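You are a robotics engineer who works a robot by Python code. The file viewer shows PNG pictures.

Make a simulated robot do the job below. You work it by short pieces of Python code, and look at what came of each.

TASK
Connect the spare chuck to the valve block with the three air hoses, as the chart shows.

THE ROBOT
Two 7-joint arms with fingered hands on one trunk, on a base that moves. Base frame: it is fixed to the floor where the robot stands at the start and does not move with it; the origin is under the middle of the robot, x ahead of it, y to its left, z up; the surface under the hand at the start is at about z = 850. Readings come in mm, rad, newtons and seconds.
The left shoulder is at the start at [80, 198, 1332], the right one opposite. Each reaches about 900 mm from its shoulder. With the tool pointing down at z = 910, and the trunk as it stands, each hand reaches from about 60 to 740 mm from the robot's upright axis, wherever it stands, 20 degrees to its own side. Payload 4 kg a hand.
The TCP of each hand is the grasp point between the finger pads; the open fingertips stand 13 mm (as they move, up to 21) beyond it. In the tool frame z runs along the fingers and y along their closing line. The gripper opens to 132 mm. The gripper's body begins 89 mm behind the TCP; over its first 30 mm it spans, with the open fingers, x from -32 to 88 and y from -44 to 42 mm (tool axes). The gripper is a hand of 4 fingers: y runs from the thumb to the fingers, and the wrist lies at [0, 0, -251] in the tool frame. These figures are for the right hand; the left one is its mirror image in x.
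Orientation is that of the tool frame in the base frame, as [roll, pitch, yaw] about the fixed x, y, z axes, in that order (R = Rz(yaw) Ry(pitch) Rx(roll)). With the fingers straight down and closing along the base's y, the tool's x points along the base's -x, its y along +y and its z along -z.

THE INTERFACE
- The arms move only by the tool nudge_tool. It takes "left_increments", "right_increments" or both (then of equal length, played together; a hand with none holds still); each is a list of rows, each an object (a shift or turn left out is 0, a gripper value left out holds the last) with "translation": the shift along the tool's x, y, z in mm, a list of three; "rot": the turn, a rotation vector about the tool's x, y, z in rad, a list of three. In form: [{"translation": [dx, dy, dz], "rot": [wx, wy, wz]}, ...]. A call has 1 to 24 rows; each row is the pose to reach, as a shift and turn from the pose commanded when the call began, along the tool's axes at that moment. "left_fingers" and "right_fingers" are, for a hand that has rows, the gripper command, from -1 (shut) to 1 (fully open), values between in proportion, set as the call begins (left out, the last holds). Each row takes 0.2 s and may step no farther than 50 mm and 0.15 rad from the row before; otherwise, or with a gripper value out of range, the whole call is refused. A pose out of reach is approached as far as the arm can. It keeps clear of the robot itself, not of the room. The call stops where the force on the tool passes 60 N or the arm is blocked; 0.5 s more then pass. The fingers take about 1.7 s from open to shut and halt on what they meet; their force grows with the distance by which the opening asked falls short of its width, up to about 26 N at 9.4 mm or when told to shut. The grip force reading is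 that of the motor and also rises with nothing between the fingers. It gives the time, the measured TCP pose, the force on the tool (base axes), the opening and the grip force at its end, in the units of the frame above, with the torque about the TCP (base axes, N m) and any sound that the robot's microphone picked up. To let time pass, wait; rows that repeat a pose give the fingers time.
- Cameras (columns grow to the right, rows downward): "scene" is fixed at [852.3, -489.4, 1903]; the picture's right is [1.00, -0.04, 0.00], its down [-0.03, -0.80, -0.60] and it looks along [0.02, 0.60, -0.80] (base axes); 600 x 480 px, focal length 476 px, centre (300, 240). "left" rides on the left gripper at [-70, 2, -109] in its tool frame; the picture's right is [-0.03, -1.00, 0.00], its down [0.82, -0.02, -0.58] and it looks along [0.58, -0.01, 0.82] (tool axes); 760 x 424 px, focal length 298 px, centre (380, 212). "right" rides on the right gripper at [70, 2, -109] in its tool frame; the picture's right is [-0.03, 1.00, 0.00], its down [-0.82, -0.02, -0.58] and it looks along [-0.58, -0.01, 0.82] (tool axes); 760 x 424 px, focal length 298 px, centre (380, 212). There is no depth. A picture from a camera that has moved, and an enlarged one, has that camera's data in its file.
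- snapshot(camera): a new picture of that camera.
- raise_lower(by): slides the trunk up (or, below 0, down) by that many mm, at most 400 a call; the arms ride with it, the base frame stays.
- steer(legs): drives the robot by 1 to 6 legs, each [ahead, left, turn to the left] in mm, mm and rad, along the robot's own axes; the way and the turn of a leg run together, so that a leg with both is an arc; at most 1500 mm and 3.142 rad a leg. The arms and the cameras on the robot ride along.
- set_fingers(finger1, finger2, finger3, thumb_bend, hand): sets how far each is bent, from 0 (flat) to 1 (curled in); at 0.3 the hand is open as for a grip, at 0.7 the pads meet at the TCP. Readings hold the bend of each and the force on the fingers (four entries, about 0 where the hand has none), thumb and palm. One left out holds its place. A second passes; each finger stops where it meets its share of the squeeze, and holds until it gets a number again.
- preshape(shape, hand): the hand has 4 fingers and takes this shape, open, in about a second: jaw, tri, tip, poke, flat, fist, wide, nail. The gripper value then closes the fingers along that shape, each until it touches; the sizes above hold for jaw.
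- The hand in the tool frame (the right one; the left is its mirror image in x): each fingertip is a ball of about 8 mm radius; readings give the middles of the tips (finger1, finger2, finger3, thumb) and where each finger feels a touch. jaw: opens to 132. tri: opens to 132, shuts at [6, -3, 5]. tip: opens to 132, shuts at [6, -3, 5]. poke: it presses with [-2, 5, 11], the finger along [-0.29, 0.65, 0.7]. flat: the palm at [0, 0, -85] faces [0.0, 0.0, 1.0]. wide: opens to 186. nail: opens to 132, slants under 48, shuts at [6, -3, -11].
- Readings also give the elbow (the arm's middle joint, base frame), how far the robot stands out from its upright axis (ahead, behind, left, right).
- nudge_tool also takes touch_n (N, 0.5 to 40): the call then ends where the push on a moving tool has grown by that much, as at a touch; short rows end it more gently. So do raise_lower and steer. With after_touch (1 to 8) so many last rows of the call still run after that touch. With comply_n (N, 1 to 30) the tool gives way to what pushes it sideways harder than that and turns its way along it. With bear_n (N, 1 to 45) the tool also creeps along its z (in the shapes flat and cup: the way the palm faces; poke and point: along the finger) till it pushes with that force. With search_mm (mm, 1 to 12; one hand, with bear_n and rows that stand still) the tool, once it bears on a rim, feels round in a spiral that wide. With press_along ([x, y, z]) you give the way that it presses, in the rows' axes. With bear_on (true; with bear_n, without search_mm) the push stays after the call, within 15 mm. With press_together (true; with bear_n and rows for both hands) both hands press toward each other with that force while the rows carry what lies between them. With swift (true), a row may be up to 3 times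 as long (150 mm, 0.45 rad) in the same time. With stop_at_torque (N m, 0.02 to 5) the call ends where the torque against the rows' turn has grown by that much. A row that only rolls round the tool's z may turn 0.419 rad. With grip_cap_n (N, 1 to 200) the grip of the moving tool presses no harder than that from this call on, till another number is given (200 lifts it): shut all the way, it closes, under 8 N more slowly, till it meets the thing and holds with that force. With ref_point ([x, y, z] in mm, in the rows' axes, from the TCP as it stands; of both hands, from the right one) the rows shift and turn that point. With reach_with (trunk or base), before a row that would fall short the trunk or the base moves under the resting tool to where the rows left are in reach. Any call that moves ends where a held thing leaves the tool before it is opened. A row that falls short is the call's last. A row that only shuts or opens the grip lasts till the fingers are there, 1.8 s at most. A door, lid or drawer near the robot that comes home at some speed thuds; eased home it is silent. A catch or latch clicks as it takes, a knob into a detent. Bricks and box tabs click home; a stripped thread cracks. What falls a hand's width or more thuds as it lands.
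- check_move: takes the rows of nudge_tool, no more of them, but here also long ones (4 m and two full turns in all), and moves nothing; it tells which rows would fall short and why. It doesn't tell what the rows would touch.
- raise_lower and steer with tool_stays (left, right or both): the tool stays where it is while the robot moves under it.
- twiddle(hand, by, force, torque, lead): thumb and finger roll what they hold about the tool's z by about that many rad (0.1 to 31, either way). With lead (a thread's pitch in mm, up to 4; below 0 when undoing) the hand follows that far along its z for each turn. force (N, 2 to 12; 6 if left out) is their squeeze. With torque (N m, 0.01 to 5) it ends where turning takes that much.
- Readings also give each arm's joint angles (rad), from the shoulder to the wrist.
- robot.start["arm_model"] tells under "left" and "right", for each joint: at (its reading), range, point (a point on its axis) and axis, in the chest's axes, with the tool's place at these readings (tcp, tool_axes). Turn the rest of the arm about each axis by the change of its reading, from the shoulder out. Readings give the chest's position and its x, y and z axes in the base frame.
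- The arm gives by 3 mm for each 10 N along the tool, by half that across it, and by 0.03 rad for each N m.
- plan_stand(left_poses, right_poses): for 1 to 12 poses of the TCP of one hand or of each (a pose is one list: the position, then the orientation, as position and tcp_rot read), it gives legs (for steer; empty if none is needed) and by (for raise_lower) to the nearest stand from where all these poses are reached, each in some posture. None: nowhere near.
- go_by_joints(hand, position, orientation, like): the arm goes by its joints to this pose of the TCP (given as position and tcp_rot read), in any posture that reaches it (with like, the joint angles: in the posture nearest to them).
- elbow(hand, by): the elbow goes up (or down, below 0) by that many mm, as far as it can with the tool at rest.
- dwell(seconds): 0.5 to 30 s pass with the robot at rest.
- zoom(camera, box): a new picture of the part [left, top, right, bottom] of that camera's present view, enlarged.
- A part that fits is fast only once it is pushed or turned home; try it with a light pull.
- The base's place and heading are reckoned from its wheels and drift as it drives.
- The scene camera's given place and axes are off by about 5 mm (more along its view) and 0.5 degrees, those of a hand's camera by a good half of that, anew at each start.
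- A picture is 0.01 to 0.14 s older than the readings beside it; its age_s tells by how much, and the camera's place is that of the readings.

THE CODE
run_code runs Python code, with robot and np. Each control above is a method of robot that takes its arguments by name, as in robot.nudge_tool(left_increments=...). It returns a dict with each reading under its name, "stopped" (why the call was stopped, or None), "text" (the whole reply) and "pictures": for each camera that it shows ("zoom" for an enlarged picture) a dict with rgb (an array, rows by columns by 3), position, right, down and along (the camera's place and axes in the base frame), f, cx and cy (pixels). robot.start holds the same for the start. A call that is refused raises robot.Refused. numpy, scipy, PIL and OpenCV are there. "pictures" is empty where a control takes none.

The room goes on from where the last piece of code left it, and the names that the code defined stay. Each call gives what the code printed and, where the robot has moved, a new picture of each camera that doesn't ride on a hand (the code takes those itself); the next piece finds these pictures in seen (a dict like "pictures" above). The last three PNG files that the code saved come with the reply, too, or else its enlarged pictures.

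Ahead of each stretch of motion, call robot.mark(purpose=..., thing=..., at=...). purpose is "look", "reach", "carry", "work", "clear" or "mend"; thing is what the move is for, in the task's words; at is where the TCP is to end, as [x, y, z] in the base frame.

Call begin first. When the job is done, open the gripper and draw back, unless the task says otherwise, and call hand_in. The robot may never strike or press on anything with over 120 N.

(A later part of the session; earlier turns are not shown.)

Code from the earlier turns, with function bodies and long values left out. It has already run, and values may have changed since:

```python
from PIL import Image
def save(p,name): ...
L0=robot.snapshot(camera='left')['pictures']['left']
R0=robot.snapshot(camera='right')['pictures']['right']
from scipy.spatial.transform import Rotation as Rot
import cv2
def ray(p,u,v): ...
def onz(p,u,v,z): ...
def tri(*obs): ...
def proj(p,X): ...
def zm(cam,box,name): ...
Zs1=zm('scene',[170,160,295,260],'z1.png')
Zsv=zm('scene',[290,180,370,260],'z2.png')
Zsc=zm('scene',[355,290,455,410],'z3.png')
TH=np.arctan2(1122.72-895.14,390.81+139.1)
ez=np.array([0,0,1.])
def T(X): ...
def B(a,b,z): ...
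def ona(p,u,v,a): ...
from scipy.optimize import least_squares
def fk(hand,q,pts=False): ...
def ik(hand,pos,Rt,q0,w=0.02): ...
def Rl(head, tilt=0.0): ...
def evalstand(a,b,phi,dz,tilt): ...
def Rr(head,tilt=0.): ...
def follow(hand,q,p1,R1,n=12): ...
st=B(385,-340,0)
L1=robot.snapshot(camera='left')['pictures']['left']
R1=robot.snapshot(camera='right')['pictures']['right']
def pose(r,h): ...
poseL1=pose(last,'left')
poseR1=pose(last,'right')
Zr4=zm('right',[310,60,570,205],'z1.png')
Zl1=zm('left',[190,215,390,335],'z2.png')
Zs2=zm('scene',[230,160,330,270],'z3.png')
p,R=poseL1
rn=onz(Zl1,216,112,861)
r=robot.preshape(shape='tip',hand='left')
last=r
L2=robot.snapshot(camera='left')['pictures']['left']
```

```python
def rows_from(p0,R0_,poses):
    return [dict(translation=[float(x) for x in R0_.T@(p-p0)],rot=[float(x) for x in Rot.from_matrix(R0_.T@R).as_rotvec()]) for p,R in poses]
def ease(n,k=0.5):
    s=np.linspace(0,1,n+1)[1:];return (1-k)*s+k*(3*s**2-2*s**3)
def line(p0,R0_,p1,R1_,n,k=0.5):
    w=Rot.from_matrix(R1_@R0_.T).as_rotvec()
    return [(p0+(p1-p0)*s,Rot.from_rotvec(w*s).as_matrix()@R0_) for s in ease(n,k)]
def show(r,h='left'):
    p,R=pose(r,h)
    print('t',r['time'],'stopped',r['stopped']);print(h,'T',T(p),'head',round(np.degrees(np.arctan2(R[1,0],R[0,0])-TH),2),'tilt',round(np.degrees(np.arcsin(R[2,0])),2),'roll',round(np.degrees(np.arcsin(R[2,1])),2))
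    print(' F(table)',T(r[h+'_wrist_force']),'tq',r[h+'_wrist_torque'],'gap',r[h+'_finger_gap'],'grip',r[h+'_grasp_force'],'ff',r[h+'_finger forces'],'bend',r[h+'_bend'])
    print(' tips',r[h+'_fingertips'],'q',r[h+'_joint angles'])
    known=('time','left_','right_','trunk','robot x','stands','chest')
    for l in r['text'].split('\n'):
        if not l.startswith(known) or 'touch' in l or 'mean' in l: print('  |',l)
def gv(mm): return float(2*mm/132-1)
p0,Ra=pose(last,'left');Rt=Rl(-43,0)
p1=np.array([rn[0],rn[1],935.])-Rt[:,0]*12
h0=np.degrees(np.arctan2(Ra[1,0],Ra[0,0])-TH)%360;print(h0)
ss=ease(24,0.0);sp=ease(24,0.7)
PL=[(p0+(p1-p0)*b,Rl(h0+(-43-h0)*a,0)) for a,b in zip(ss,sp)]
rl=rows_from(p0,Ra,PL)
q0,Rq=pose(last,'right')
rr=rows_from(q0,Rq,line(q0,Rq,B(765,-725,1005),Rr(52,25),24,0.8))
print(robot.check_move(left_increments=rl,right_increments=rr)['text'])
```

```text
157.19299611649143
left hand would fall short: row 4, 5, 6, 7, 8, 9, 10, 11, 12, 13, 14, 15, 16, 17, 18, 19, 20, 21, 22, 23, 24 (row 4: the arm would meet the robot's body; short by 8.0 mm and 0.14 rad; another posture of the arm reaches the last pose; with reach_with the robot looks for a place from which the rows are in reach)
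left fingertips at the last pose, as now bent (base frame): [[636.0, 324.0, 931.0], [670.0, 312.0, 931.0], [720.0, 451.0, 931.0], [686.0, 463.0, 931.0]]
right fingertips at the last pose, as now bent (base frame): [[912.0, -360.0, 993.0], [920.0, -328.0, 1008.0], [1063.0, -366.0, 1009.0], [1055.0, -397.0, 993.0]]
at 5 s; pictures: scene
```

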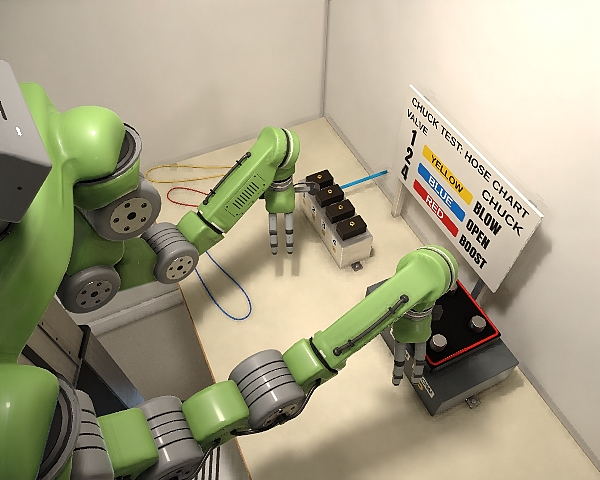

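```python
def chk(PL,p0,Ra):
    t=robot.check_move(left_increments=rows_from(p0,Ra,PL))['text'].split('\n')[0];return t
print('rot only',chk([(p0,Rl(h0+(-43-h0)*a,0)) for a in ss],p0,Ra))
print('shift only',chk([(p0+(p1-p0)*b,Ra) for b in sp],p0,Ra))
for mid in ([0,0,-60],[60,40,-40],[30,80,-30]):
    mid=np.array(mid,float)
    print(mid,chk([(p0+(p1-p0)*b+mid*4*s*(1-s),Rl(h0+(-43-h0)*s,0)) for s,b in zip(ss,sp)],p0,Ra))
def chest(r): return np.array(r['chest position']),np.array(r['chest axes']).T
cp,Rc=chest(last)
qs=np.array(last['left_joint angles'])
for g in ([1.3,-0.2,0.6,1.6,2.1,2.5,-1.1],[1.3,0.0,0.2,1.9,2.1,2.5,-1.1]):
    q,e=ik('left',Rc.T@(p1-cp),Rc.T@Rt,np.array(g));print(q,e)
    for s in np.linspace(0,1,7):
        p,R,P=fk('left',qs+(q-qs)*s,True);print('  ',T(cp+Rc@p).round(),R[:,2],P[2].round(),P[3].round())
```

```text
rot only left hand would fall short: row 22, 23, 24 (row 22: joint 6, 7 at its end (1 is at the shoulder); short by 1.0 mm and 2.827 rad; another posture of the arm reaches the last pose; with reach_with the robot looks for a place from which the rows are in reach)
shift only left hand would fall short: row 4, 5, 6, 7, 8, 9, 10, 11, 12, 13, 14, 15, 16, 17, 18, 19, 20, 21, 22, 23, 24 (row 4: the arm would meet the robot's body; short by 8.0 mm and 0.0 rad; another posture of the arm reaches the last pose; with reach_with the robot looks for a place from which the rows are in reach)
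[  0.   0. -60.] left hand would fall short: row 22, 23, 24 (row 22: joint 6, 7 at its end (1 is at the shoulder); short by 3.0 mm and 2.234 rad; another posture of the arm reaches the last pose; with reach_with the robot looks for a place from which the rows are in reach)
[ 60.  40. -40.] left hand would fall short: row 22, 23, 24 (row 22: joint 6, 7 at its end (1 is at the shoulder); short by 3.0 mm and 2.286 rad; another posture of the arm reaches the last pose; with reach_with the robot looks for a place from which the rows are in reach)
[ 30.  80. -30.] left hand would fall short: row 22, 23, 24 (row 22: joint 6, 7 at its end (1 is at the shoulder); short by 4.0 mm and 2.251 rad; another posture of the arm reaches the last pose; with reach_with the robot looks for a place from which the rows are in reach)
[ 1.27 -0.39  1.15  1.29  1.89  2.81 -1.31] 0.0004163660786714394
   [ 864. -105.  986.] [ 0. -0. -1.] [  -8.  131. -128.] [ 114.  224. -204.]
   [859. -71. 977.] [ 0. -0. -1.] [   4.  127. -134.] [ 115.  231. -213.]
   [849. -37. 968.] [ 0. -0. -1.] [  16.  125. -139.] [ 114.  239. -221.]
   [836.  -3. 959.] [ 0.  0. -1.] [  28.  125. -143.] [ 112.  246. -230.]
   [820.  29. 950.] [ 0.  0. -1.] [  39.  126. -147.] [ 110.  254. -238.]
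   [800.  61. 942.] [ 0.  0. -1.] [  49.  130. -151.] [ 106.  262. -245.]
   [777.  90. 935.] [ 0.  0. -1.] [  58.  135. -155.] [ 100.  270. -252.]
[ 1.27 -0.38  1.13  1.31  1.86  2.84 -1.33] 0.0007478165417795258
   [ 864. -105.  986.] [ 0. -0. -1.] [  -8.  131. -128.] [ 114.  224. -204.]
   [859. -71. 977.] [ 0. -0. -1.] [   4.  127. -134.] [ 115.  231. -213.]
   [849. -37. 967.] [ 0. -0. -1.] [  16.  125. -139.] [ 114.  239. -222.]
   [836.  -3. 959.] [ 0.  0. -1.] [  28.  125. -144.] [ 113.  247. -231.]
   [820.  29. 950.] [ 0.  0. -1.] [  39.  127. -148.] [ 110.  254. -239.]
   [800.  61. 942.] [ 0.  0. -1.] [  50.  131. -152.] [ 106.  262. -247.]
   [777.  90. 935.] [ 0.  0. -1.] [  59.  136. -155.] [ 101.  270. -254.]
at 5 s; pictures: scene
```

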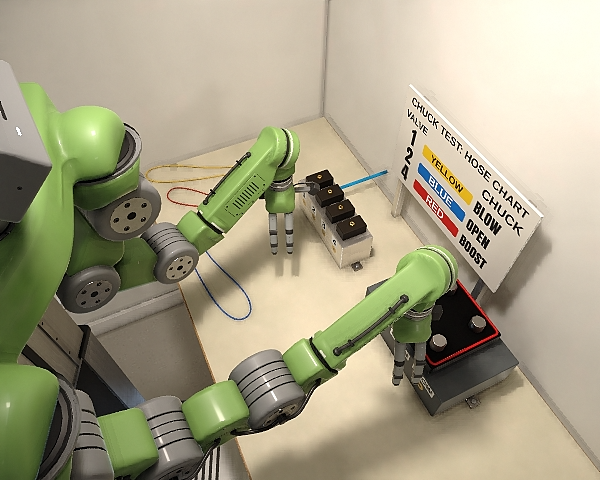

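```python
def rows_from(p0,R0_,poses):
    out=[];prev=np.zeros(3)
    for p,R in poses:
        w=Rot.from_matrix(R0_.T@R).as_rotvec();n=np.linalg.norm(w)
        if n>1e-6:
            w2=w-2*np.pi*w/n
            if np.linalg.norm(w2-prev)<np.linalg.norm(w-prev): w=w2
        prev=w
        out.append(dict(translation=[float(x) for x in R0_.T@(p-p0)],rot=[float(x) for x in w]))
    return out
mid=np.array([20,40,-22.])
PL=[(p0+(p1-p0)*b+mid*4*s*(1-s),Rl(h0+(-43-h0)*s,0)) for s,b in zip(ss,sp)]
rl=rows_from(p0,Ra,PL)
t=robot.check_move(left_increments=rl,right_increments=rr)['text'];print(t)
print([T(p).round() for p,_ in PL[::3]])
if 'fall short' not in t:
    robot.mark(purpose='reach',thing='red air hose',at=[float(x) for x in p1])
    last=robot.nudge_tool(left_increments=rl,right_increments=rr,left_fingers=gv(36))
    show(last);show(last,'right')
    L2=robot.snapshot(camera='left')['pictures']['left']; save(L2,'l.png')
    R2=robot.snapshot(camera='right')['pictures']['right']; save(R2,'r.png')
```

```text
every row is in reach
left fingertips at the last pose, as now bent (base frame): [[636.0, 324.0, 931.0], [670.0, 312.0, 931.0], [720.0, 451.0, 931.0], [686.0, 463.0, 931.0]]
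right fingertips at the last pose, as now bent (base frame): [[912.0, -360.0, 993.0], [920.0, -328.0, 1008.0], [1063.0, -366.0, 1009.0], [1055.0, -397.0, 993.0]]
[array([869., -96., 982.]), array([875., -68., 969.]), array([873., -35., 956.]), array([864.,  -0., 945.]), array([850.,  33., 936.]), array([832.,  61., 930.]), array([812.,  82., 928.]), array([790.,  91., 930.])]
t 10.4 stopped None
left T [776.72  90.43 937.1 ] head -43.01 tilt 0.34 roll 0.15
 F(table) [0.67 0.8  0.4 ] tq [0.02, 0.03, 0.03] gap 36.2 grip 0.0 ff [0.0, 0.0, 0.0, 0.0, 0.0, 0.1] bend [0.59, 0.59, 0.59, 0.59]
 tips [[-18.0, 25.7, 4.6], [18.1, 25.7, 5.2], [18.6, -25.9, 5.3], [-17.9, -25.5, 4.9]] q [1.276, -0.602, 1.55, 0.958, 2.197, 2.456, -1.007]
  | left joints allow a turn about the tool's z of: [2.094, -4.363]
  | right joints allow a turn about the tool's z of: [4.014, -2.094]
t 10.4 stopped None
right T [ 763.73 -725.13 1006.8 ] head -128.09 tilt -24.87 roll -0.13
 F(table) [ 1.12  0.06 -0.2 ] tq [0.03, 0.02, -0.04] gap 131.7 grip 0.0 ff [0.0, 0.0, 0.0, 0.1, 0.1, 0.0] bend [0.3, 0.3, 0.3, 0.3]
 tips [[18.3, 73.8, 5.0], [-17.9, 74.3, 4.4], [-18.6, -74.2, 4.7], [18.4, -74.0, 5.0]] q [0.298, -0.368, 1.515, 0.874, 2.531, 2.63, -0.915]
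  | left joints allow a turn about the tool's z of: [2.094, -4.363]
  | right joints allow a turn about the tool's z of: [4.014, -2.094]
at 10 s; pictures: scene, l.png, r.png
```

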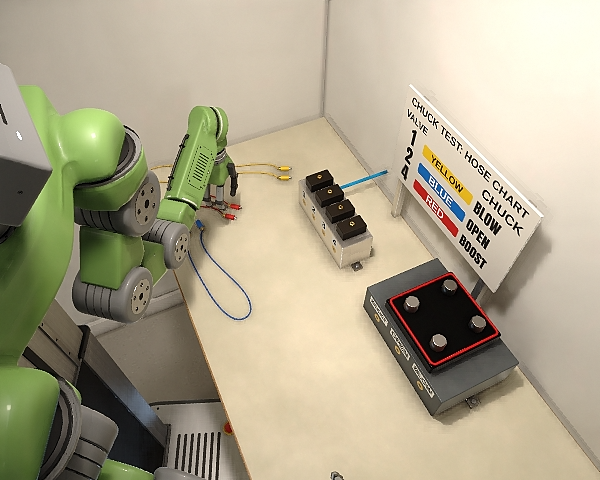

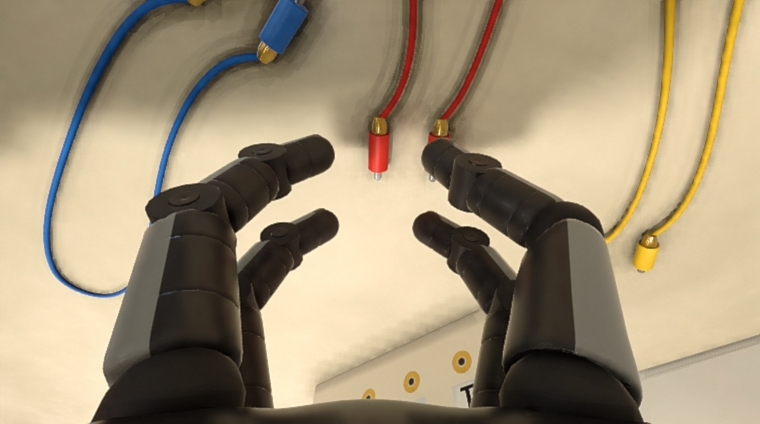

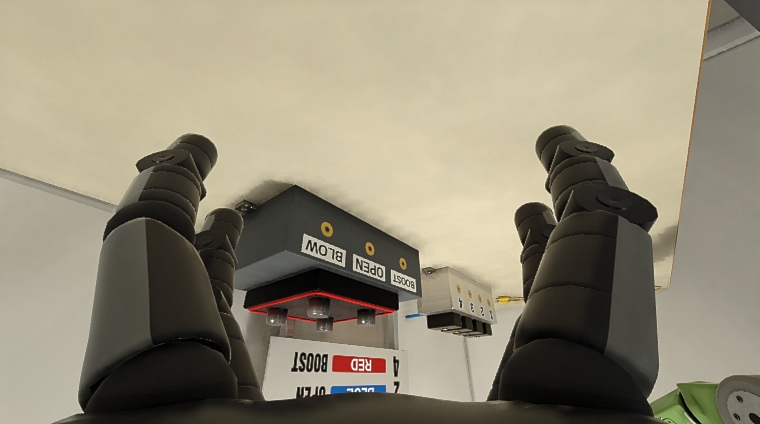

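```python
poseL2=pose(last,'left');poseR2=pose(last,'right');tipsL2=np.array(last['left_fingertips']);tipsR2=np.array(last['right_fingertips'])
Zl2=zm('left',[270,105,510,245],'z1.png')
Zl2p=zm('left',[340,335,490,420],'z2.png')
Zr5=zm('right',[300,205,510,325],'z3.png')
print({k:v for k,v in Zl2.items() if k!='rgb'})
```

```text
{'position': array([ 609.9,  409.9, 1042.2]), 'right': array([ 0.31,  0.95, -0.  ]), 'down': array([ 0.77, -0.25,  0.58]), 'along': array([ 0.55, -0.18, -0.81]), 'f': 901.5, 'cx': 349.7, 'cy': 324.1, 'age_s': 0.094}
at 10 s; pictures: z1.png, z2.png, z3.png
```

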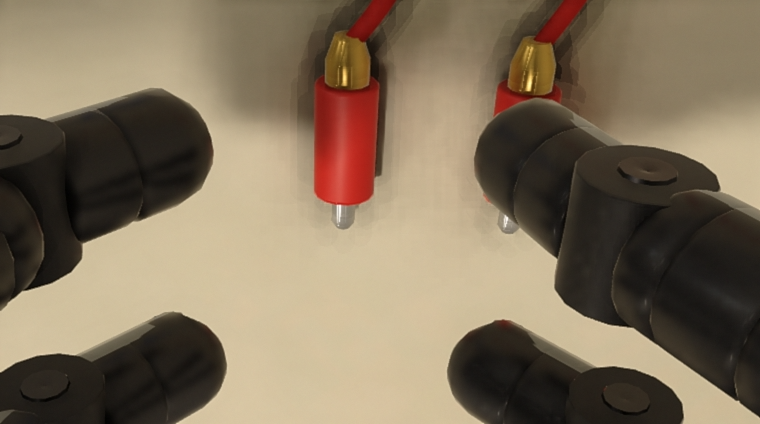

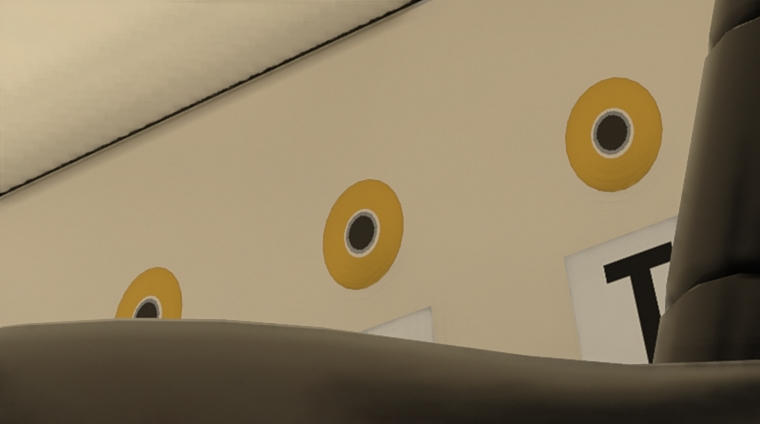

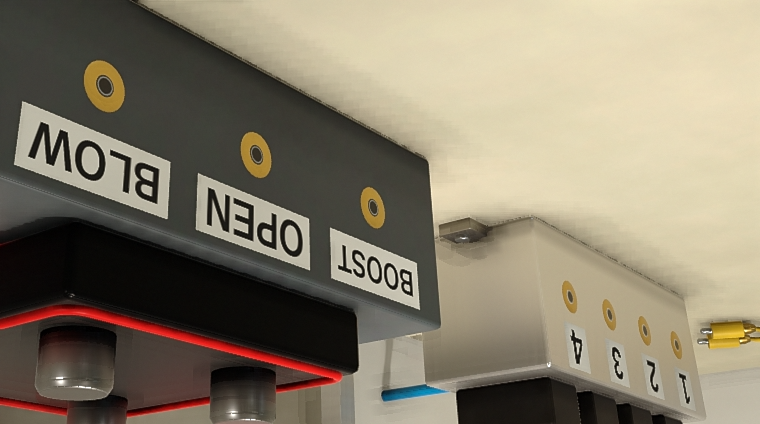

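```python
def ring(p,u,v,win=60,dbg=False):
    im=np.asarray(p['rgb']).astype(np.uint8);hsv=cv2.cvtColor(cv2.GaussianBlur(im,(3,3),0),cv2.COLOR_RGB2HSV).astype(float)
    u0,v0=int(max(u-win,0)),int(max(v-win,0));sub=hsv[v0:int(v+win),u0:int(u+win)]
    S=sub[...,1]*((sub[...,0]>12)&(sub[...,0]<30))
    hi=np.percentile(S,98);lo=np.median(np.r_[S[0],S[-1],S[:,0],S[:,-1]])
    m=(S>(hi+lo)/2).astype(np.uint8)
    cs,_=cv2.findContours(m,cv2.RETR_EXTERNAL,cv2.CHAIN_APPROX_NONE)
    cs=[c for c in cs if len(c)>15];c=min(cs,key=lambda c:np.hypot(*(c[:,0].mean(0)+[u0-u,v0-v])))
    (x,y),(w,h),a=cv2.fitEllipse(cv2.convexHull(c) if len(cv2.convexHull(c))>8 else c)
    if dbg: print(round(x+u0+.5,1),round(y+v0+.5,1),round(w,1),round(h,1))
    return x+u0+.5,y+v0+.5
def ball(p,u,v,r,a0,a1):
    g=cv2.GaussianBlur(np.asarray(p['rgb']).astype(np.float32).mean(2),(3,3),0)
    from scipy.ndimage import map_coordinates
    pts=[]
    for a in np.radians(np.linspace(a0,a1,40)):
        rs=np.arange(r*0.7,r*1.35,0.25);xs=u+rs*np.cos(a);ys=v+rs*np.sin(a)
        pr=map_coordinates(g,[ys-.5,xs-.5],order=1,mode='nearest');i=np.argmax(np.gradient(pr));pts.append((xs[i],ys[i]))
    D=np.array([ray(p,*q)[1] for q in pts])
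    def f(x):
        d=ray(p,x[0],x[1])[1];return np.arccos(np.clip(D@d,-1,1))*p['f']-x[2]
    s=least_squares(f,[u,v,r],loss='soft_l1');return s.x,np.std(s.fun)
for (u,v,r_,a0,a1) in [(155,150,58,-100,55),(532,157,58,130,275),(177,363,50,-105,60),(497,370,50,120,280)]:
    print(ball(Zl2,u,v,r_,a0,a1))
p,R=poseL2
for t in tipsL2: X=p+R@t;print(proj(Zl2,X),np.linalg.norm(X-Zl2['position']))
for P_,us in [(Zl2p,[(612,133),(362,233)]),(Zr5,[(105,86),(256,154),(373,207),(569,297),(609,314),(644,331),(676,344)]),(Zr4,[(667,95),(349,223),(80,332)]),(Zsv,[(145,132),(201,222),(260,316),(322,415)]),(Zsc,[(188,110),(270,240),(359,382)])]:
    for u,v in us: ring(P_,u,v,70 if P_ is Zl2p else (50 if P_ is Zr4 else (20 if u>500 else 32)),True)
```

```text
(array([152.67, 150.34,  56.93]), np.float64(0.6869159425228067))
(array([544.27, 160.13,  65.68]), np.float64(3.9005126855082475))
(array([173.17, 365.38,  51.01]), np.float64(0.8878993688715183))
(array([498.89, 372.75,  49.77]), np.float64(0.9044974353679449))
[176.69 164.42] 123.79259620686263
[196.63 374.74] 143.3104026555974
[524.69 383.53] 145.2327492014001
[559.92 173.4 ] 125.78225139709383
613.8 134.6 95.3 114.7
363.1 234.5 77.2 111.9
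104.3 86.2 40.3 56.5
256.0 154.9 30.7 49.0
372.8 207.7 23.8 44.0
569.6 297.1 12.2 32.4
609.0 314.8 10.6 31.0
644.4 331.1 9.7 29.6
676.1 345.3 8.7 28.1
667.7 96.0 29.1 91.2
350.1 224.4 28.5 75.6
80.5 332.7 25.5 66.8
145.4 132.9 11.8 43.8
201.8 222.1 12.4 44.4
261.1 316.1 13.0 45.7
323.5 414.8 13.7 47.0
188.9 110.8 12.9 37.1
270.8 240.2 13.5 39.6
360.3 382.0 14.6 42.6
at 10 s; pictures: none, as the robot has not moved
```

```python
def corr(p,d):
    A=np.c_[p['right'],p['down'],p['along']].astype(float);U,_,Vt=np.linalg.svd(A);A=U@Vt
    A2=A@Rot.from_rotvec(d[3:6]).as_matrix()
    q={k:p[k] for k in('f','cx','cy')};q.update(position=np.array(p['position'],float)+A@d[:3],right=A2[:,0],down=A2[:,1],along=A2[:,2]);q['rgb']=p.get('rgb');return q
PORT=['v1','v2','v3','v4','boost','open','blow']
OBS=[] # (cam, view id, picture, name, u, v, sigma px)
def ob(cam,vid,p,name,uv,s): OBS.append((cam,vid,p,name,uv[0],uv[1],s))
for n,uv in zip(PORT[:4],[(145.4,132.9),(201.8,222.1),(261.1,316.1),(323.5,414.8)]): ob('s','s',Zsv,n,uv,.7)
for n,uv in zip(PORT[4:],[(188.9,110.8),(270.8,240.2),(360.3,382.0)]): ob('s','s',Zsc,n,uv,.7)
for n,uv in dict(bA=(79,338),bB=(142,308),rn=(287,273),rf=(313,225),yn=(551,86),yf=(551,42)).items(): ob('s','s',Zs1,n,uv,1.5)
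for n,uv in zip(['blow','open','boost','v4','v3','v2','v1'],[(104.8,86.2),(256,154.9),(372.8,207.7),(569.6,297.1),(609,314.8),(644.4,331.1),(676.1,345.3)]): ob('r','R2',Zr5,n,uv,.7)
for n,uv in zip(['boost','open','blow'],[(667.7,96),(350.1,224.4),(80.5,332.7)]): ob('r','R1',Zr4,n,uv,.8)
for n,uv in zip(['v1','v2'],[(613.3,134.0),(362.8,234)]): ob('l','L2',Zl2p,n,uv,1.)
for n,uv in dict(bA=(410,357),bB=(342,294),rn=(216,109)).items(): ob('l','L1',Zl1,n,uv,2.)
ob('l','L2',Zl2,'rn',(346,141),1.5)
# fingertip balls
TIPOBS=[]
def tipob(cam,p,ps,t,uv): TIPOBS.append((cam,p,ps[0]+ps[1]@np.array(t),uv))
for t,uv in zip(tipsL2,[(152.7,150.3),(173.2,365.4),(498.9,372.8),(533,158)]): tipob('l',Zl2,poseL2,t,uv)
for t,(u,v,r_,a0,a1) in zip([[-18.3,74.1,5.2],[17.6,74.7,5.3],[17.3,-73.5,5.7],[-18.7,-74.1,4.9]],[(196,151,21,-150,30),(221,224,18,-130,30),(529,230,18,150,290),(556,160,21,150,320)]):
    x,e=ball(L1,u,v,r_,a0,a1);print(x,e);tipob('l',L1,poseL1,t,x[:2])
for t,(u,v,r_,a0,a1) in zip(tipsR2,[(556,146,21,150,320),(532,219,18,150,290),(224,225,18,-130,30),(196,153,21,-150,30)]):
    x,e=ball(R2,u,v,r_,a0,a1);print(x,e,proj(R2,poseR2[0]+poseR2[1]@t));tipob('r',R2,poseR2,t,x[:2])
def bundle(verbose=True):
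    global CAL,PT,VN
    vids=sorted({o[1] for o in OBS}-{'s'});free=sorted({o[3] for o in OBS}-set(PORT))
    init=dict(bA=[650,80,860],bB=[690,86,860],rn=[775,75,860],rf=[802,105,860],yn=[978,148,860],yf=[994,183,860])
    x0=np.r_[np.zeros(18),[980,10,895,0,60],[980,-388,895,0,90],np.zeros(6*len(vids)),np.concatenate([init.get(n,[900,0,880]) for n in free])]
    def unpack(x):
        cal=dict(l=x[0:6],r=x[6:12],s=x[12:18]);pt={}
        for i,n in enumerate(PORT[:4]): a,b,z,h,d=x[18:23];pt[n]=B(a+i*d*np.sin(h),b-i*d*np.cos(h),z)
        for i,n in enumerate(PORT[4:]): a,b,z,h,d=x[23:28];pt[n]=B(a+i*d*np.sin(h),b-i*d*np.cos(h),z)
        vn={v:x[28+6*i:34+6*i] for i,v in enumerate(vids)};k=28+6*len(vids)
        for i,n in enumerate(free): pt[n]=B(*x[k+3*i:k+3*i+3])
        return cal,pt,vn
    def f(x,parts=False):
        cal,pt,vn=unpack(x);res=[];cache={}
        for cam,vid,p,n,u,v,s in OBS:
            if id(p) not in cache: cache[id(p)]=corr(p,cal[cam]+(vn[vid] if vid in vn else 0))
            res+=list((proj(cache[id(p)],pt[n])-[u,v])/s)
        for cam,p,X,uv in TIPOBS: res+=list((proj(corr(p,cal[cam]),X)-uv)/(p['f']/130*0.4))
        if parts: return res
        res+=list(cal['l']/([3]*3+[.006]*3))+list(cal['r']/([3]*3+[.006]*3))+list(cal['s']/([12]*3+[.015]*3))
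        for v in vids: res+=list(vn[v]/([.5]*3+[.002]*3))
        res+=[(x[22]-60)/.2,(x[27]-90)/.3,(x[21]-x[26])/.003,(x[20]-x[25])/1.0]
        zs=[pt[n][2] for n in free if n in init];res+=list((np.array(zs)-np.mean(zs))/.3)
        return np.array(res)
    s=least_squares(f,x0,x_scale='jac');CAL,PT,VN=unpack(s.x)
    if verbose:
        print('cost',s.cost,len(s.fun),'headings',np.degrees(s.x[[21,26]]),s.x[[22,27]])
        for k in CAL: print(k,CAL[k][:3],np.degrees(CAL[k][3:]))
        for k in PT: print(k,T(PT[k]))
        for k in VN: print(k,VN[k][:3],np.degrees(VN[k][3:]))
        print('max res',np.abs(s.fun).max())
    return s
s=bundle()
```

```text
[195.74 152.14  16.59] 0.19742970105533267
[220.33 224.13  15.18] 0.21749966369966472
[528.16 230.91  14.59] 0.29272580180150065
[555.61 161.38  16.23] 0.18048767101167082
[558.   146.04  16.71] 0.21213878655436716 [557.08 152.98]
[533.59 219.56  15.47] 0.2895537902945548 [534.49 224.03]
[223.71 224.21  14.38] 0.8846258124131485 [226.33 230.66]
[195.16 153.85  16.3 ] 0.17858762109603277 [198.44 160.69]
cost 86.2724307149893 134 headings [-0.31 -0.33] [60.05 90.01]
l [ 4.01  0.81 -1.16] [ 0.25 -0.29 -0.12]
r [0.71 2.08 1.2 ] [-0.21 -0.02 -0.15]
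s [ 5.61 -4.42 -2.44] [ 0.06 -0.04  0.36]
v1 [985.17  10.62 895.19]
v2 [984.84 -49.43 895.19]
v3 [ 984.51 -109.48  895.19]
v4 [ 984.18 -169.53  895.19]
boost [ 982.66 -390.03  895.76]
open [ 982.14 -480.03  895.76]
blow [ 981.62 -570.04  895.76]
bA [657.67  89.29 857.94]
bB [697.42  93.67 857.98]
rf [811.27 110.62 857.96]
rn [784.78  82.58 857.95]
yf [1005.1   189.38  857.96]
yn [988.88 153.7  857.96]
L1 [-0.17 -0.13 -0.06] [ 0.04 -0.05  0.02]
L2 [-0.15  0.19 -0.22] [-0.07  0.02 -0.01]
R1 [ 0.06 -0.36  0.18] [ 0.08  0.01 -0.  ]
R2 [-0.09  0.04 -0.1 ] [-0.05 -0.01  0.01]
max res 5.593984278756928
at 10 s; pictures: none, as the robot has not moved
```

```python
k=0
for o in OBS:
    if np.abs(s.fun[k:k+2]).max()>1.5: print(o[0],o[1],o[3],s.fun[k:k+2])
    k+=2
for o in TIPOBS: print(o[0],s.fun[k:k+2]);k+=2
def C(p,cam): return corr(p,CAL[cam])
Zp=zm('left',[345,110,415,185],'z1.png')
c_=C(Zp,'l')
# draw a cylinder model
def cyl_pts(c,ax,s0,r,n=48):
    e1=np.cross(ax,ez);e1/=np.linalg.norm(e1);e2=np.cross(ax,e1)
    return [c+ax*s0+r*(np.cos(a)*e1+np.sin(a)*e2) for a in np.linspace(0,2*np.pi,n)]
def hv(head,pitch=0):
    h=TH+np.radians(head);pp=np.radians(pitch);return np.array([np.cos(h)*np.cos(pp),np.sin(h)*np.cos(pp),np.sin(pp)])
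def draw(p,c_,curves,name,col=(0,255,0)):
    im=np.ascontiguousarray(np.asarray(p['rgb']).astype(np.uint8)).copy()
    for cv in curves:
        q=np.array([proj(c_,X)-.5 for X in cv]);cv2.polylines(im,[np.round(q*16).astype(np.int32)],False,col,1,cv2.LINE_AA,4)
    Image.fromarray(im).save(name)
ax=hv(-43);c0=PT['rn']
draw(Zp,c_,[cyl_pts(c0,ax,-12,6.5),cyl_pts(c0,ax,12,6.5),cyl_pts(c0,ax,21,2.3),[c0-ax*25,c0+ax*25]],'z2.png')
```

```text
l [0.38 4.84]
l [1.39 2.64]
l [1.36 3.42]
l [0.09 5.45]
l [-0.11 -3.06]
l [-1.28 -4.83]
l [-1.51 -5.59]
l [ 0.31 -3.65]
r [-0.55  0.58]
r [ 0.85 -0.54]
r [-0.03  0.9 ]
r [-0.09 -0.32]
at 10 s; pictures: z1.png, z2.png
```

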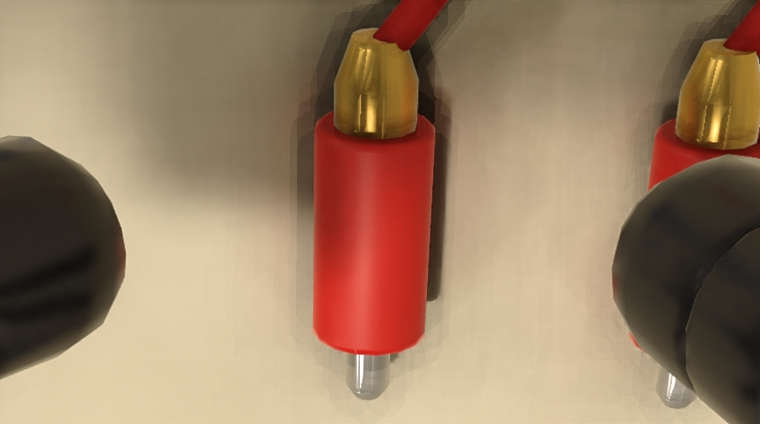

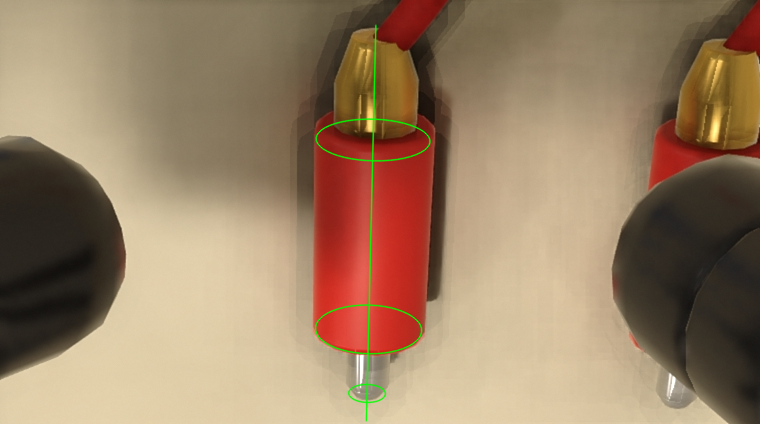

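```python
r=robot.snapshot(camera='left');print(r.keys());print(r['text'])
def mount(p,ps): 
    A=np.c_[p['right'],p['down'],p['along']];return ps[1].T@(p['position']-ps[0]),ps[1].T@A
print(mount(L0,pose(robot.start,'left')));print(mount(L1,poseL1));print(mount(L2,poseL2));print(mount(r['pictures']['left'],poseL2))
print(mount(R0,pose(robot.start,'right')));print(mount(R2,poseR2))
t=robot.check_move(left_increments=[dict(translation=[0,0,0],rot=[0,0,0])]);print(t['text'],t.keys())
```

```text
dict_keys(['stopped', 'text', 'taken', 'pictures'])
taken
(array([ -70.2 ,    2.21, -108.77]), array([[-0.02,  0.82,  0.58],
       [-1.  , -0.02, -0.01],
       [-0.  , -0.58,  0.82]]))
(array([ -69.02,    3.61, -107.57]), array([[-0.03,  0.82,  0.58],
       [-1.  , -0.02, -0.02],
       [-0.  , -0.58,  0.82]]))
(array([ -70.32,    4.2 , -105.51]), array([[-0.03,  0.82,  0.58],
       [-1.  , -0.02, -0.02],
       [-0.  , -0.58,  0.82]]))
(array([ -70.32,    4.2 , -105.51]), array([[-0.03,  0.82,  0.58],
       [-1.  , -0.02, -0.02],
       [-0.  , -0.58,  0.82]]))
(array([  71.01,    1.97, -107.93]), array([[-0.02, -0.82, -0.58],
       [ 1.  , -0.02, -0.01],
       [ 0.  , -0.58,  0.82]]))
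(array([  70.62,    2.53, -108.24]), array([[-0.02, -0.82, -0.58],
       [ 1.  , -0.02, -0.01],
       [-0.  , -0.58,  0.82]]))
every row is in reach
left fingertips at the last pose, as now bent (base frame): [[652.0, 369.0, 931.0], [686.0, 357.0, 931.0], [703.0, 406.0, 931.0], [669.0, 418.0, 931.0]] dict_keys(['stopped', 'text', 'every row is in reach', 'left fingertips at the last pose, as now bent (base frame)', 'pictures'])
at 10 s; pictures: scene
```

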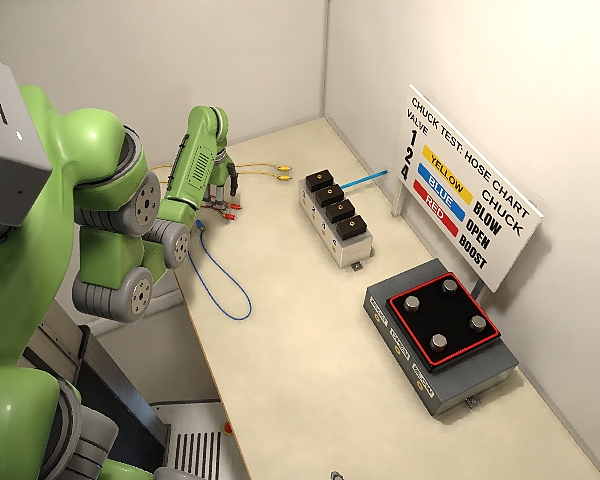

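```python
np.set_printoptions(precision=3,suppress=True)
last=robot.dwell(seconds=0.5);show(last)
pp=robot.snapshot(camera='left')['pictures']['left']
print(pp['position'],L2['position']);print(mount(pp,pose(last,'left')))
print(mount(L0,pose(robot.start,'left')))
pp=robot.snapshot(camera='right')['pictures']['right']
print(pp['position'],R2['position']);print(mount(pp,pose(last,'right')))
print(last['chest position'],last['trunk travel left (down, up)'])
```

```text
t 10.9 stopped None
left T [777.075  90.498 937.1  ] head -42.95 tilt 0.34 roll 0.09
 F(table) [-0.499  0.105 -0.4  ] tq [-0.04, -0.01, -0.03] gap 36.2 grip 0.0 ff [0.1, 0.0, 0.1, 0.0, 0.0, 0.0] bend [0.59, 0.59, 0.59, 0.59]
 tips [[-18.0, 25.7, 4.6], [18.1, 25.7, 5.2], [18.6, -25.9, 5.3], [-17.9, -25.5, 4.9]] q [1.276, -0.6, 1.55, 0.956, 2.197, 2.456, -1.007]
  | left_mean force: [0.1, 0.08, -0.55]
  | right_mean force: [-0.04, -0.39, 0.06]
[ 610.2  410.1 1042.2] [ 609.9  409.9 1042.2]
(array([ -70.325,    4.024, -105.518]), array([[-0.026,  0.817,  0.576],
       [-1.   , -0.022, -0.015],
       [ 0.   , -0.576,  0.817]]))
(array([ -70.195,    2.215, -108.774]), array([[-0.024,  0.815,  0.579],
       [-1.   , -0.019, -0.014],
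       [-0.   , -0.579,  0.815]]))
[ 957.4 -470.  1075.4] [ 957.1 -470.1 1075.3]
(array([  70.552,    2.865, -108.2  ]), array([[-0.024, -0.816, -0.577],
       [ 1.   , -0.019, -0.014],
       [ 0.001, -0.578,  0.816]]))
[497.1, -156.1, 1326.7] [-741.0, 99.0]
at 11 s; pictures: scene
```

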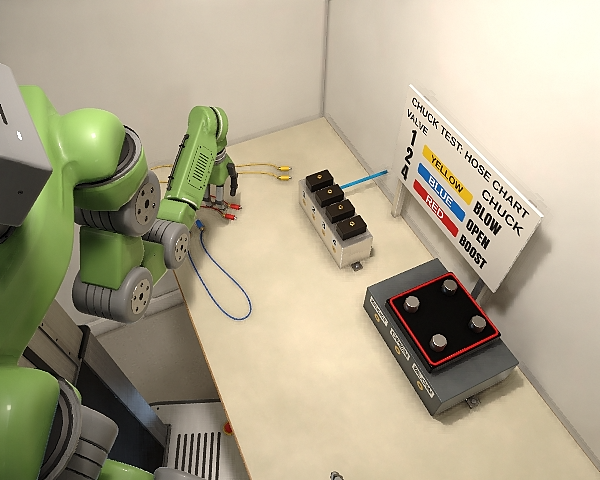

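```python
MOUNTS={'l':[mount(L0,pose(robot.start,'left')),mount(L1,poseL1),mount(L2,poseL2)],'r':[mount(R0,pose(robot.start,'right')),mount(R1,poseR1),mount(R2,poseR2)]}
def nomA(cam):
    A=np.mean([m[1] for m in MOUNTS[cam]],0);U,_,Vt=np.linalg.svd(A);return U@Vt
NA={c_:nomA(c_) for c_ in 'lr'};NP={'l':np.array([-70,2,-109.]),'r':np.array([70,2,-109.])}
def toolcam(p,cam='l'):
    A=NA[cam];return dict(position=NP[cam],right=A[:,0],down=A[:,1],along=A[:,2],f=p['f'],cx=p['cx'],cy=p['cy'],rgb=p.get('rgb'))
def campose(p,cam='l'):
    A=np.c_[p['right'],p['down'],p['along']];U,_,Vt=np.linalg.svd(A);R=U@Vt@NA[cam].T
    return np.array(p['position'])-R@NP[cam],R
TI=[]
for (cam,p,X,uv),t in zip(TIPOBS,list(tipsL2)+[[-18.3,74.1,5.2],[17.6,74.7,5.3],[17.3,-73.5,5.7],[-18.7,-74.1,4.9]]+list(tipsR2)): TI.append((cam,toolcam(p,cam),np.array(t),uv))
TIPOBS=TI
import inspect
def bundle(verbose=True):
    global CAL,PT,VN
    vids=sorted({o[1] for o in OBS}-{'s'});free=sorted({o[3] for o in OBS}-set(PORT))
    init=dict(bA=[650,80,860],bB=[690,86,860],rn=[775,75,860],rf=[802,105,860],yn=[978,148,860],yf=[994,183,860])
    x0=np.r_[np.zeros(18),[980,10,895,0,60],[980,-388,895,0,90],np.zeros(6*len(vids)),np.concatenate([init.get(n,[900,0,880]) for n in free])]
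    def unpack(x):
        cal=dict(l=x[0:6],r=x[6:12],s=x[12:18]);pt={}
        for i,n in enumerate(PORT[:4]): a,b,z,h,d=x[18:23];pt[n]=B(a+i*d*np.sin(h),b-i*d*np.cos(h),z)
        for i,n in enumerate(PORT[4:]): a,b,z,h,d=x[23:28];pt[n]=B(a+i*d*np.sin(h),b-i*d*np.cos(h),z)
        vn={v:x[28+6*i:34+6*i] for i,v in enumerate(vids)};k=28+6*len(vids)
        for i,n in enumerate(free): pt[n]=B(*x[k+3*i:k+3*i+3])
        return cal,pt,vn
    def f(x):
        cal,pt,vn=unpack(x);res=[];cache={}
        for cam,vid,p,n,u,v,s in OBS:
            if id(p) not in cache: cache[id(p)]=corr(p,cal[cam]+(vn[vid] if vid in vn else 0))
            res+=list((proj(cache[id(p)],pt[n])-[u,v])/s)
        for cam,p,X,uv in TIPOBS: res+=list((proj(corr(p,cal[cam]),X)-uv)/(p['f']/130*0.4))
        res+=list(cal['l']/([3]*3+[.006]*3))+list(cal['r']/([3]*3+[.006]*3))+list(cal['s']/([12]*3+[.015]*3))
        for v in vids: res+=list(vn[v]/([1.]*3+[.003]*3))
        res+=[(x[22]-60)/.1,(x[27]-90)/.15,(x[21]-x[26])/.002,(x[20]-x[25])/.5]
        zs=[pt[n][2] for n in free if n in init];res+=list((np.array(zs)-np.mean(zs))/.3)
        return np.array(res)
    s=least_squares(f,x0,x_scale='jac');CAL,PT,VN=unpack(s.x)
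    if verbose:
        print('cost',s.cost,len(s.fun),'headings',np.degrees(s.x[[21,26]]),s.x[[22,27]])
        for k in CAL: print(k,CAL[k][:3],np.degrees(CAL[k][3:]))
        for k in PT: print(k,T(PT[k]))
        for k in VN: print(k,VN[k][:3],np.degrees(VN[k][3:]))
        print('max res',np.abs(s.fun).max())
    return s
np.set_printoptions(precision=2,suppress=True)
s=bundle()
def TC(p): return corr(toolcam(p,'l'),CAL['l'])
def onax(c_,u,v,i,val):
    o,d=ray(c_,u,v);return o+d*(val-o[i])/d[i]
tp=campose(L2);print('tool from cam',T(tp[0]))
zt=935-PT['rn'][2]
tc=TC(Zp)
for n,uv in dict(bodyL0=(314,127),bodyR0=(435,130),bodyL1=(314,330),bodyR1=(425,333),tip=(366,400),cone=(378,33)).items(): print(n,onax(tc,*uv,2,zt))
tc=TC(L2)
for uv in [(392,108),(402,88),(409,60),(413,20),(441,127),(455,105),(470,80),(485,40)]: print('hose',onax(tc,*uv,2,zt+4))
tc=TC(Zl2)
print('joint',onax(tc,648,172,0,-27),onax(tc,627,397,0,9),onax(tc,44,384,0,9))
```

```text
cost 20.278304688923857 134 headings [-0.31 -0.31] [59.99 90.  ]
l [ 1.12 -0.66  0.75] [ 0.17  0.14 -0.14]
r [1.48 1.15 1.48] [-0.21 -0.03 -0.15]
s [ 1.14 -2.8  -0.65] [0.1  0.15 0.22]
v1 [984.71  10.6  894.36]
v2 [984.38 -49.39 894.36]
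v3 [ 984.06 -109.38  894.36]
v4 [ 983.74 -169.37  894.36]
boost [ 982.47 -389.39  894.52]
open [ 981.98 -479.39  894.52]
blow [ 981.49 -569.39  894.52]
bA [657.55  88.38 856.61]
bB [697.26  92.82 856.65]
rf [811.01 110.19 856.63]
rn [784.24  81.82 856.62]
yf [1004.88  189.5   856.63]
yn [988.67 153.82 856.63]
L1 [-0.08  0.03 -0.05] [-0.   -0.01 -0.01]
L2 [ 0.05  0.43 -0.66] [-0.11  0.06  0.  ]
R1 [ 0.01 -0.6   0.7 ] [ 0.06 -0.01 -0.01]
R2 [-0.13 -0.02 -0.14] [-0.05 -0.02  0.04]
max res 3.087438798864018
tool from cam [774.92  89.14 933.53]
bodyL0 [-1.56  6.09 78.38]
bodyR0 [-1.6  -7.71 78.38]
bodyL1 [24.09  5.92 78.38]
bodyR1 [24.11 -7.72 78.38]
tip [33.69 -0.7  78.38]
cone [-12.44  -0.89  78.38]
hose [-16.31  -8.54  82.38]
hose [-28.34 -13.96  82.38]
hose [-43.67 -16.9   82.38]
hose [-63.05 -17.4   82.38]
hose [ -5.1  -41.08  82.38]
hose [-19.29 -47.76  82.38]
hose [-34.02 -54.17  82.38]
hose [-54.89 -58.3   82.38]
joint [-27.   -33.96 -15.67] [  9.   -40.13 -11.46] [  9.    40.4  -11.39]
at 11 s; pictures: none, as the robot has not moved
```

```python
def rel(shifts,rots=None):
    return [dict(translation=[float(x) for x in s_],rot=[0.,0.,0.] if rots is None else [float(x) for x in rots[i]]) for i,s_ in enumerate(shifts)]
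Rt=Rl(-43,0);goal=PT['rn']-Rt[:,0]*2-Rt@np.array([18.3,0,5])
robot.mark(purpose='reach',thing='red air hose',at=[float(x) for x in goal])
last=robot.set_fingers(finger2=0.633,finger3=0.633,hand='left');show(last)
d=np.array([-9,-0.9,64.])
ss=ease(6,0.8);sl=np.minimum(1,ease(6,0.8)*1.4)
last=robot.nudge_tool(left_increments=rel([[d[0]*a,d[1]*a,d[2]*b] for a,b in zip(sl,ss)]));show(last)
L3=robot.snapshot(camera='left')['pictures']['left']; save(L3,'l.png')
Zp=zm('left',[320,160,440,280],'z1.png');print(T(campose(Zp)[0]))
```

```text
t 11.8 stopped None
left T [776.89  90.58 937.1 ] head -42.95 tilt 0.34 roll 0.09
 F(table) [ 0.51 -0.33  0.2 ] tq [-0.02, 0.03, -0.01] gap 36.6 grip 0.1 ff [0.0, 0.1, 0.0, 0.1, 0.0, 0.0] bend [0.59, 0.63, 0.63, 0.59]
 tips [[-18.0, 25.7, 4.6], [18.3, 19.6, 3.8], [18.0, -19.6, 5.1], [-17.9, -25.5, 4.9]] q [1.276, -0.6, 1.55, 0.956, 2.197, 2.456, -1.007]
  | left_mean force: [-0.37, -0.31, -0.13]
  | right_mean force: [-0.08, 0.13, 0.09]
t 13.4 stopped None
left T [770.49  95.18 871.8 ] head -42.95 tilt 0.23 roll 0.09
 F(table) [-0.72  0.09  0.9 ] tq [0.01, 0.0, 0.03] gap 36.6 grip 0.2 ff [0.0, 0.0, 0.1, 0.1, 0.0, 0.0] bend [0.59, 0.63, 0.63, 0.59]
 tips [[-18.0, 25.7, 4.6], [18.3, 19.6, 3.8], [18.0, -19.6, 5.1], [-17.9, -25.5, 4.9]] q [1.299, -0.541, 1.328, 1.009, 2.334, 2.258, -0.894]
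  | left joints allow a turn about the tool's z of: [2.269, -4.363]
[770.63  94.39 872.07]
at 13 s; pictures: scene, l.png, z1.png
```

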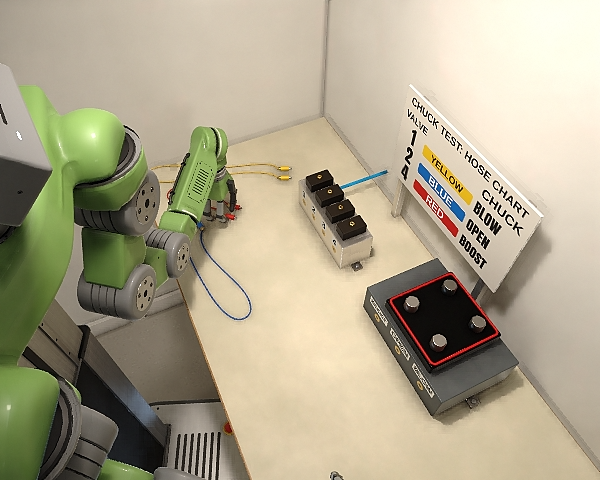

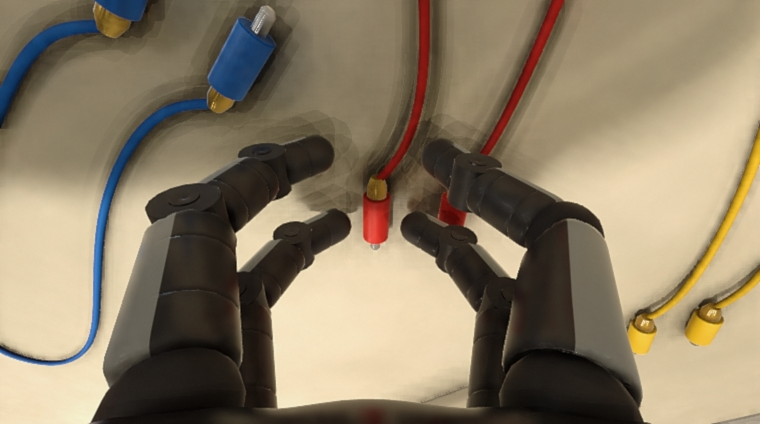

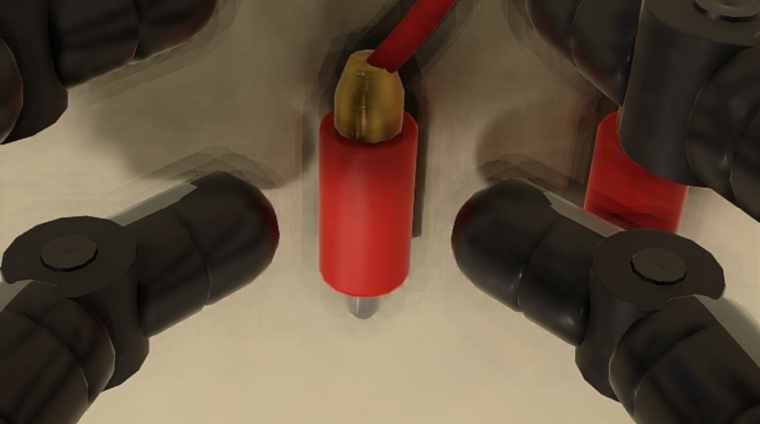

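```python
Zp3=Zp
tc3=TC(Zp3)
Zp2=dict(f=c_['f'],cx=c_['cx'],cy=c_['cy']) if 'f' in c_ else None
print(Zp2)
```

```text
{'f': 1682.7, 'cx': 380.0, 'cy': 576.6}
at 13 s; pictures: none, as the robot has not moved
```

```python
def colmask(p,col):
    im=np.asarray(p['rgb']).astype(np.uint8);hsv=cv2.cvtColor(cv2.GaussianBlur(im,(3,3),0),cv2.COLOR_RGB2HSV).astype(int);H,S,V=hsv[...,0],hsv[...,1],hsv[...,2]
    if col=='red': m=((H<9)|(H>170))&(S>150)&(V>55)
    elif col=='blue': m=(H>98)&(H<118)&(S>120)&(V>50)
    else: m=(H>18)&(H<32)&(S>175)&(V>110)
    return m.astype(np.uint8)
def body_contour(p,col,uv,k=9):
    m=cv2.morphologyEx(colmask(p,col),cv2.MORPH_OPEN,np.ones((3,3),np.uint8))
    n,lab,st_,cen=cv2.connectedComponentsWithStats(m)
    l=lab[int(uv[1]),int(uv[0])]
    if l==0: l=1+np.argmin(np.hypot(*(cen[1:]-uv).T)+1e3*(st_[1:,4]<100))
    cs,_=cv2.findContours((lab==l).astype(np.uint8),cv2.RETR_EXTERNAL,cv2.CHAIN_APPROX_NONE)
    return max(cs,key=len)[:,0].astype(float)+.5
def projN(c_,X):
    d=np.asarray(X)-c_['position'];z=d@c_['along'];return np.c_[c_['cx']+c_['f']*(d@c_['right'])/z,c_['cy']+c_['f']*(d@c_['down'])/z]
def cyl3(c,ax,s0,r,n=36):
    e1=np.cross(ax,[0,0,1.]);e1/=np.linalg.norm(e1);e2=np.cross(ax,e1);a=np.linspace(0,2*np.pi,n+1)[:,None]
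    return c+ax*s0+r*(np.cos(a)*e1+np.sin(a)*e2)
def support(c_,c,ax,hl,r,dirs,fil=0.6):
    X=np.r_[cyl3(c,ax,-hl,r-fil),cyl3(c,ax,-hl+fil,r),cyl3(c,ax,hl-fil,r),cyl3(c,ax,hl,r-fil)]
    return (projN(c_,X)@dirs.T).max(0)
DIRS=np.array([[np.cos(a),np.sin(a)] for a in np.radians(np.arange(0,360,7.5))])
def axv(yaw,pit): return np.array([np.cos(yaw)*np.cos(pit),np.sin(yaw)*np.cos(pit),np.sin(pit)])
tc2=TC(Zl2);k2=body_contour(Zl2,'red',(346,141));k3=body_contour(Zp3,'red',(366,210))
sh=np.array([-9,-0.9,64.])
def f(x):
    ax=axv(x[3],0);out=[]
    for c_,k,c in((tc2,k2,x[:3]+sh+[0,x[6],0]),(tc3,k3,x[:3])):
        e=support(c_,c,ax,x[4],x[5],DIRS)-((k@DIRS.T).max(0)+.5);out+=list(e)
    return out
s_=least_squares(f,[20,0,14,0,13,7,0],loss='soft_l1');print(s_.x,np.degrees(s_.x[3]),np.std(s_.fun))
c=s_.x[:3];ax=axv(s_.x[3],0)
print('tip',onax(tc3,362,319,2,c[2]))
draw(Zp3,tc3,[cyl3(c,ax,-s_.x[4],s_.x[5]),cyl3(c,ax,s_.x[4],s_.x[5]),cyl3(c,ax,20.5,2.5)],'z1.png')
```

```text
[21.41 -0.03 17.75  0.01 13.34  7.01  0.  ] 0.4577534352916073 1.4023827230905566
tip [44.89  0.19 17.75]
at 13 s; pictures: z1.png
```

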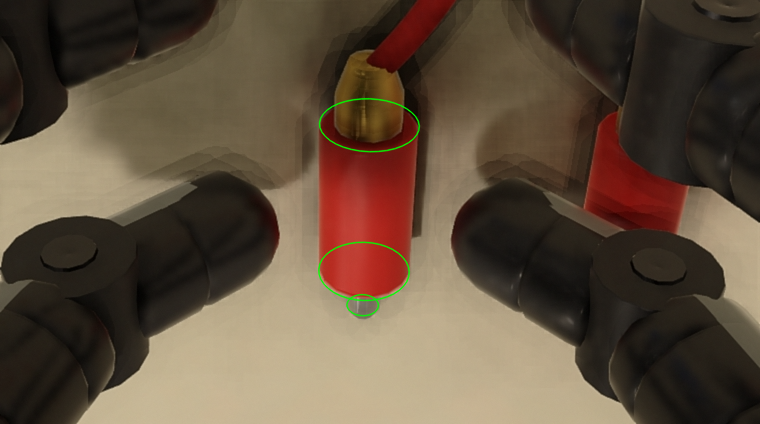

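```python
zs=[3,5,6.5,8,9,10,11,12,13,14,15]
last=robot.nudge_tool(left_increments=rel([[0,0,z] for z in zs]),touch_n=2.5);show(last)
Zp4=zm('left',[320,170,440,290],'z1.png');print(T(campose(Zp4)[0]))
tc4=TC(Zp4);k4=body_contour(Zp4,'red',(366,220))
def fitbody(c_,k,x0,fix=None,hl=13.2,r=7.0,dirs=DIRS):
    sup=(k@dirs.T).max(0)+.5
    def f(x):
        e=list(support(c_,x[:3],axv(x[3],x[4]),hl,r,dirs)-sup)
        if fix: e+=[(x[i]-v)/sg for i,(v,sg) in fix.items()]
        return e
    s_=least_squares(f,x0,loss='soft_l1');return s_.x,np.std(s_.fun)
print(fitbody(tc4,k4,[20,0,6,0,0],{4:(0,1e-4)}))
```

```text
t 15.3 stopped stopped in row 7 (left hand): the force on the tool changed by as much as was asked; the commanded pose now lies on the row's line, as far along as the tool got
left T [770.66  96.85 865.  ] head -42.95 tilt 0.23 roll 0.09
 F(table) [ 0.41 -0.83  2.7 ] tq [-0.02, 0.03, 0.03] gap 36.7 grip 1.0 ff [1.3, 0.0, 0.3, 0.0, 0.1, 0.1] bend [0.59, 0.63, 0.63, 0.59]
 tips [[-18.0, 25.7, 4.6], [18.3, 19.6, 3.8], [18.1, -19.9, 5.1], [-17.9, -25.5, 4.9]] q [1.3, -0.527, 1.3, 1.007, 2.349, 2.232, -0.88]
  | left_touch: [[-20.1, 26.3, 13.9], -, -, -]
  | left joints allow a turn about the tool's z of: [2.269, -4.363]
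  | stopped in row 7 (left hand): the force on the tool changed by as much as was asked; the commanded pose now lies on the row's line, as far along as the tool got
[770.32  96.53 863.11]
(array([22.04,  0.32,  9.05,  0.01, -0.  ]), np.float64(1.854963441090888))
at 15 s; pictures: scene, z1.png
```

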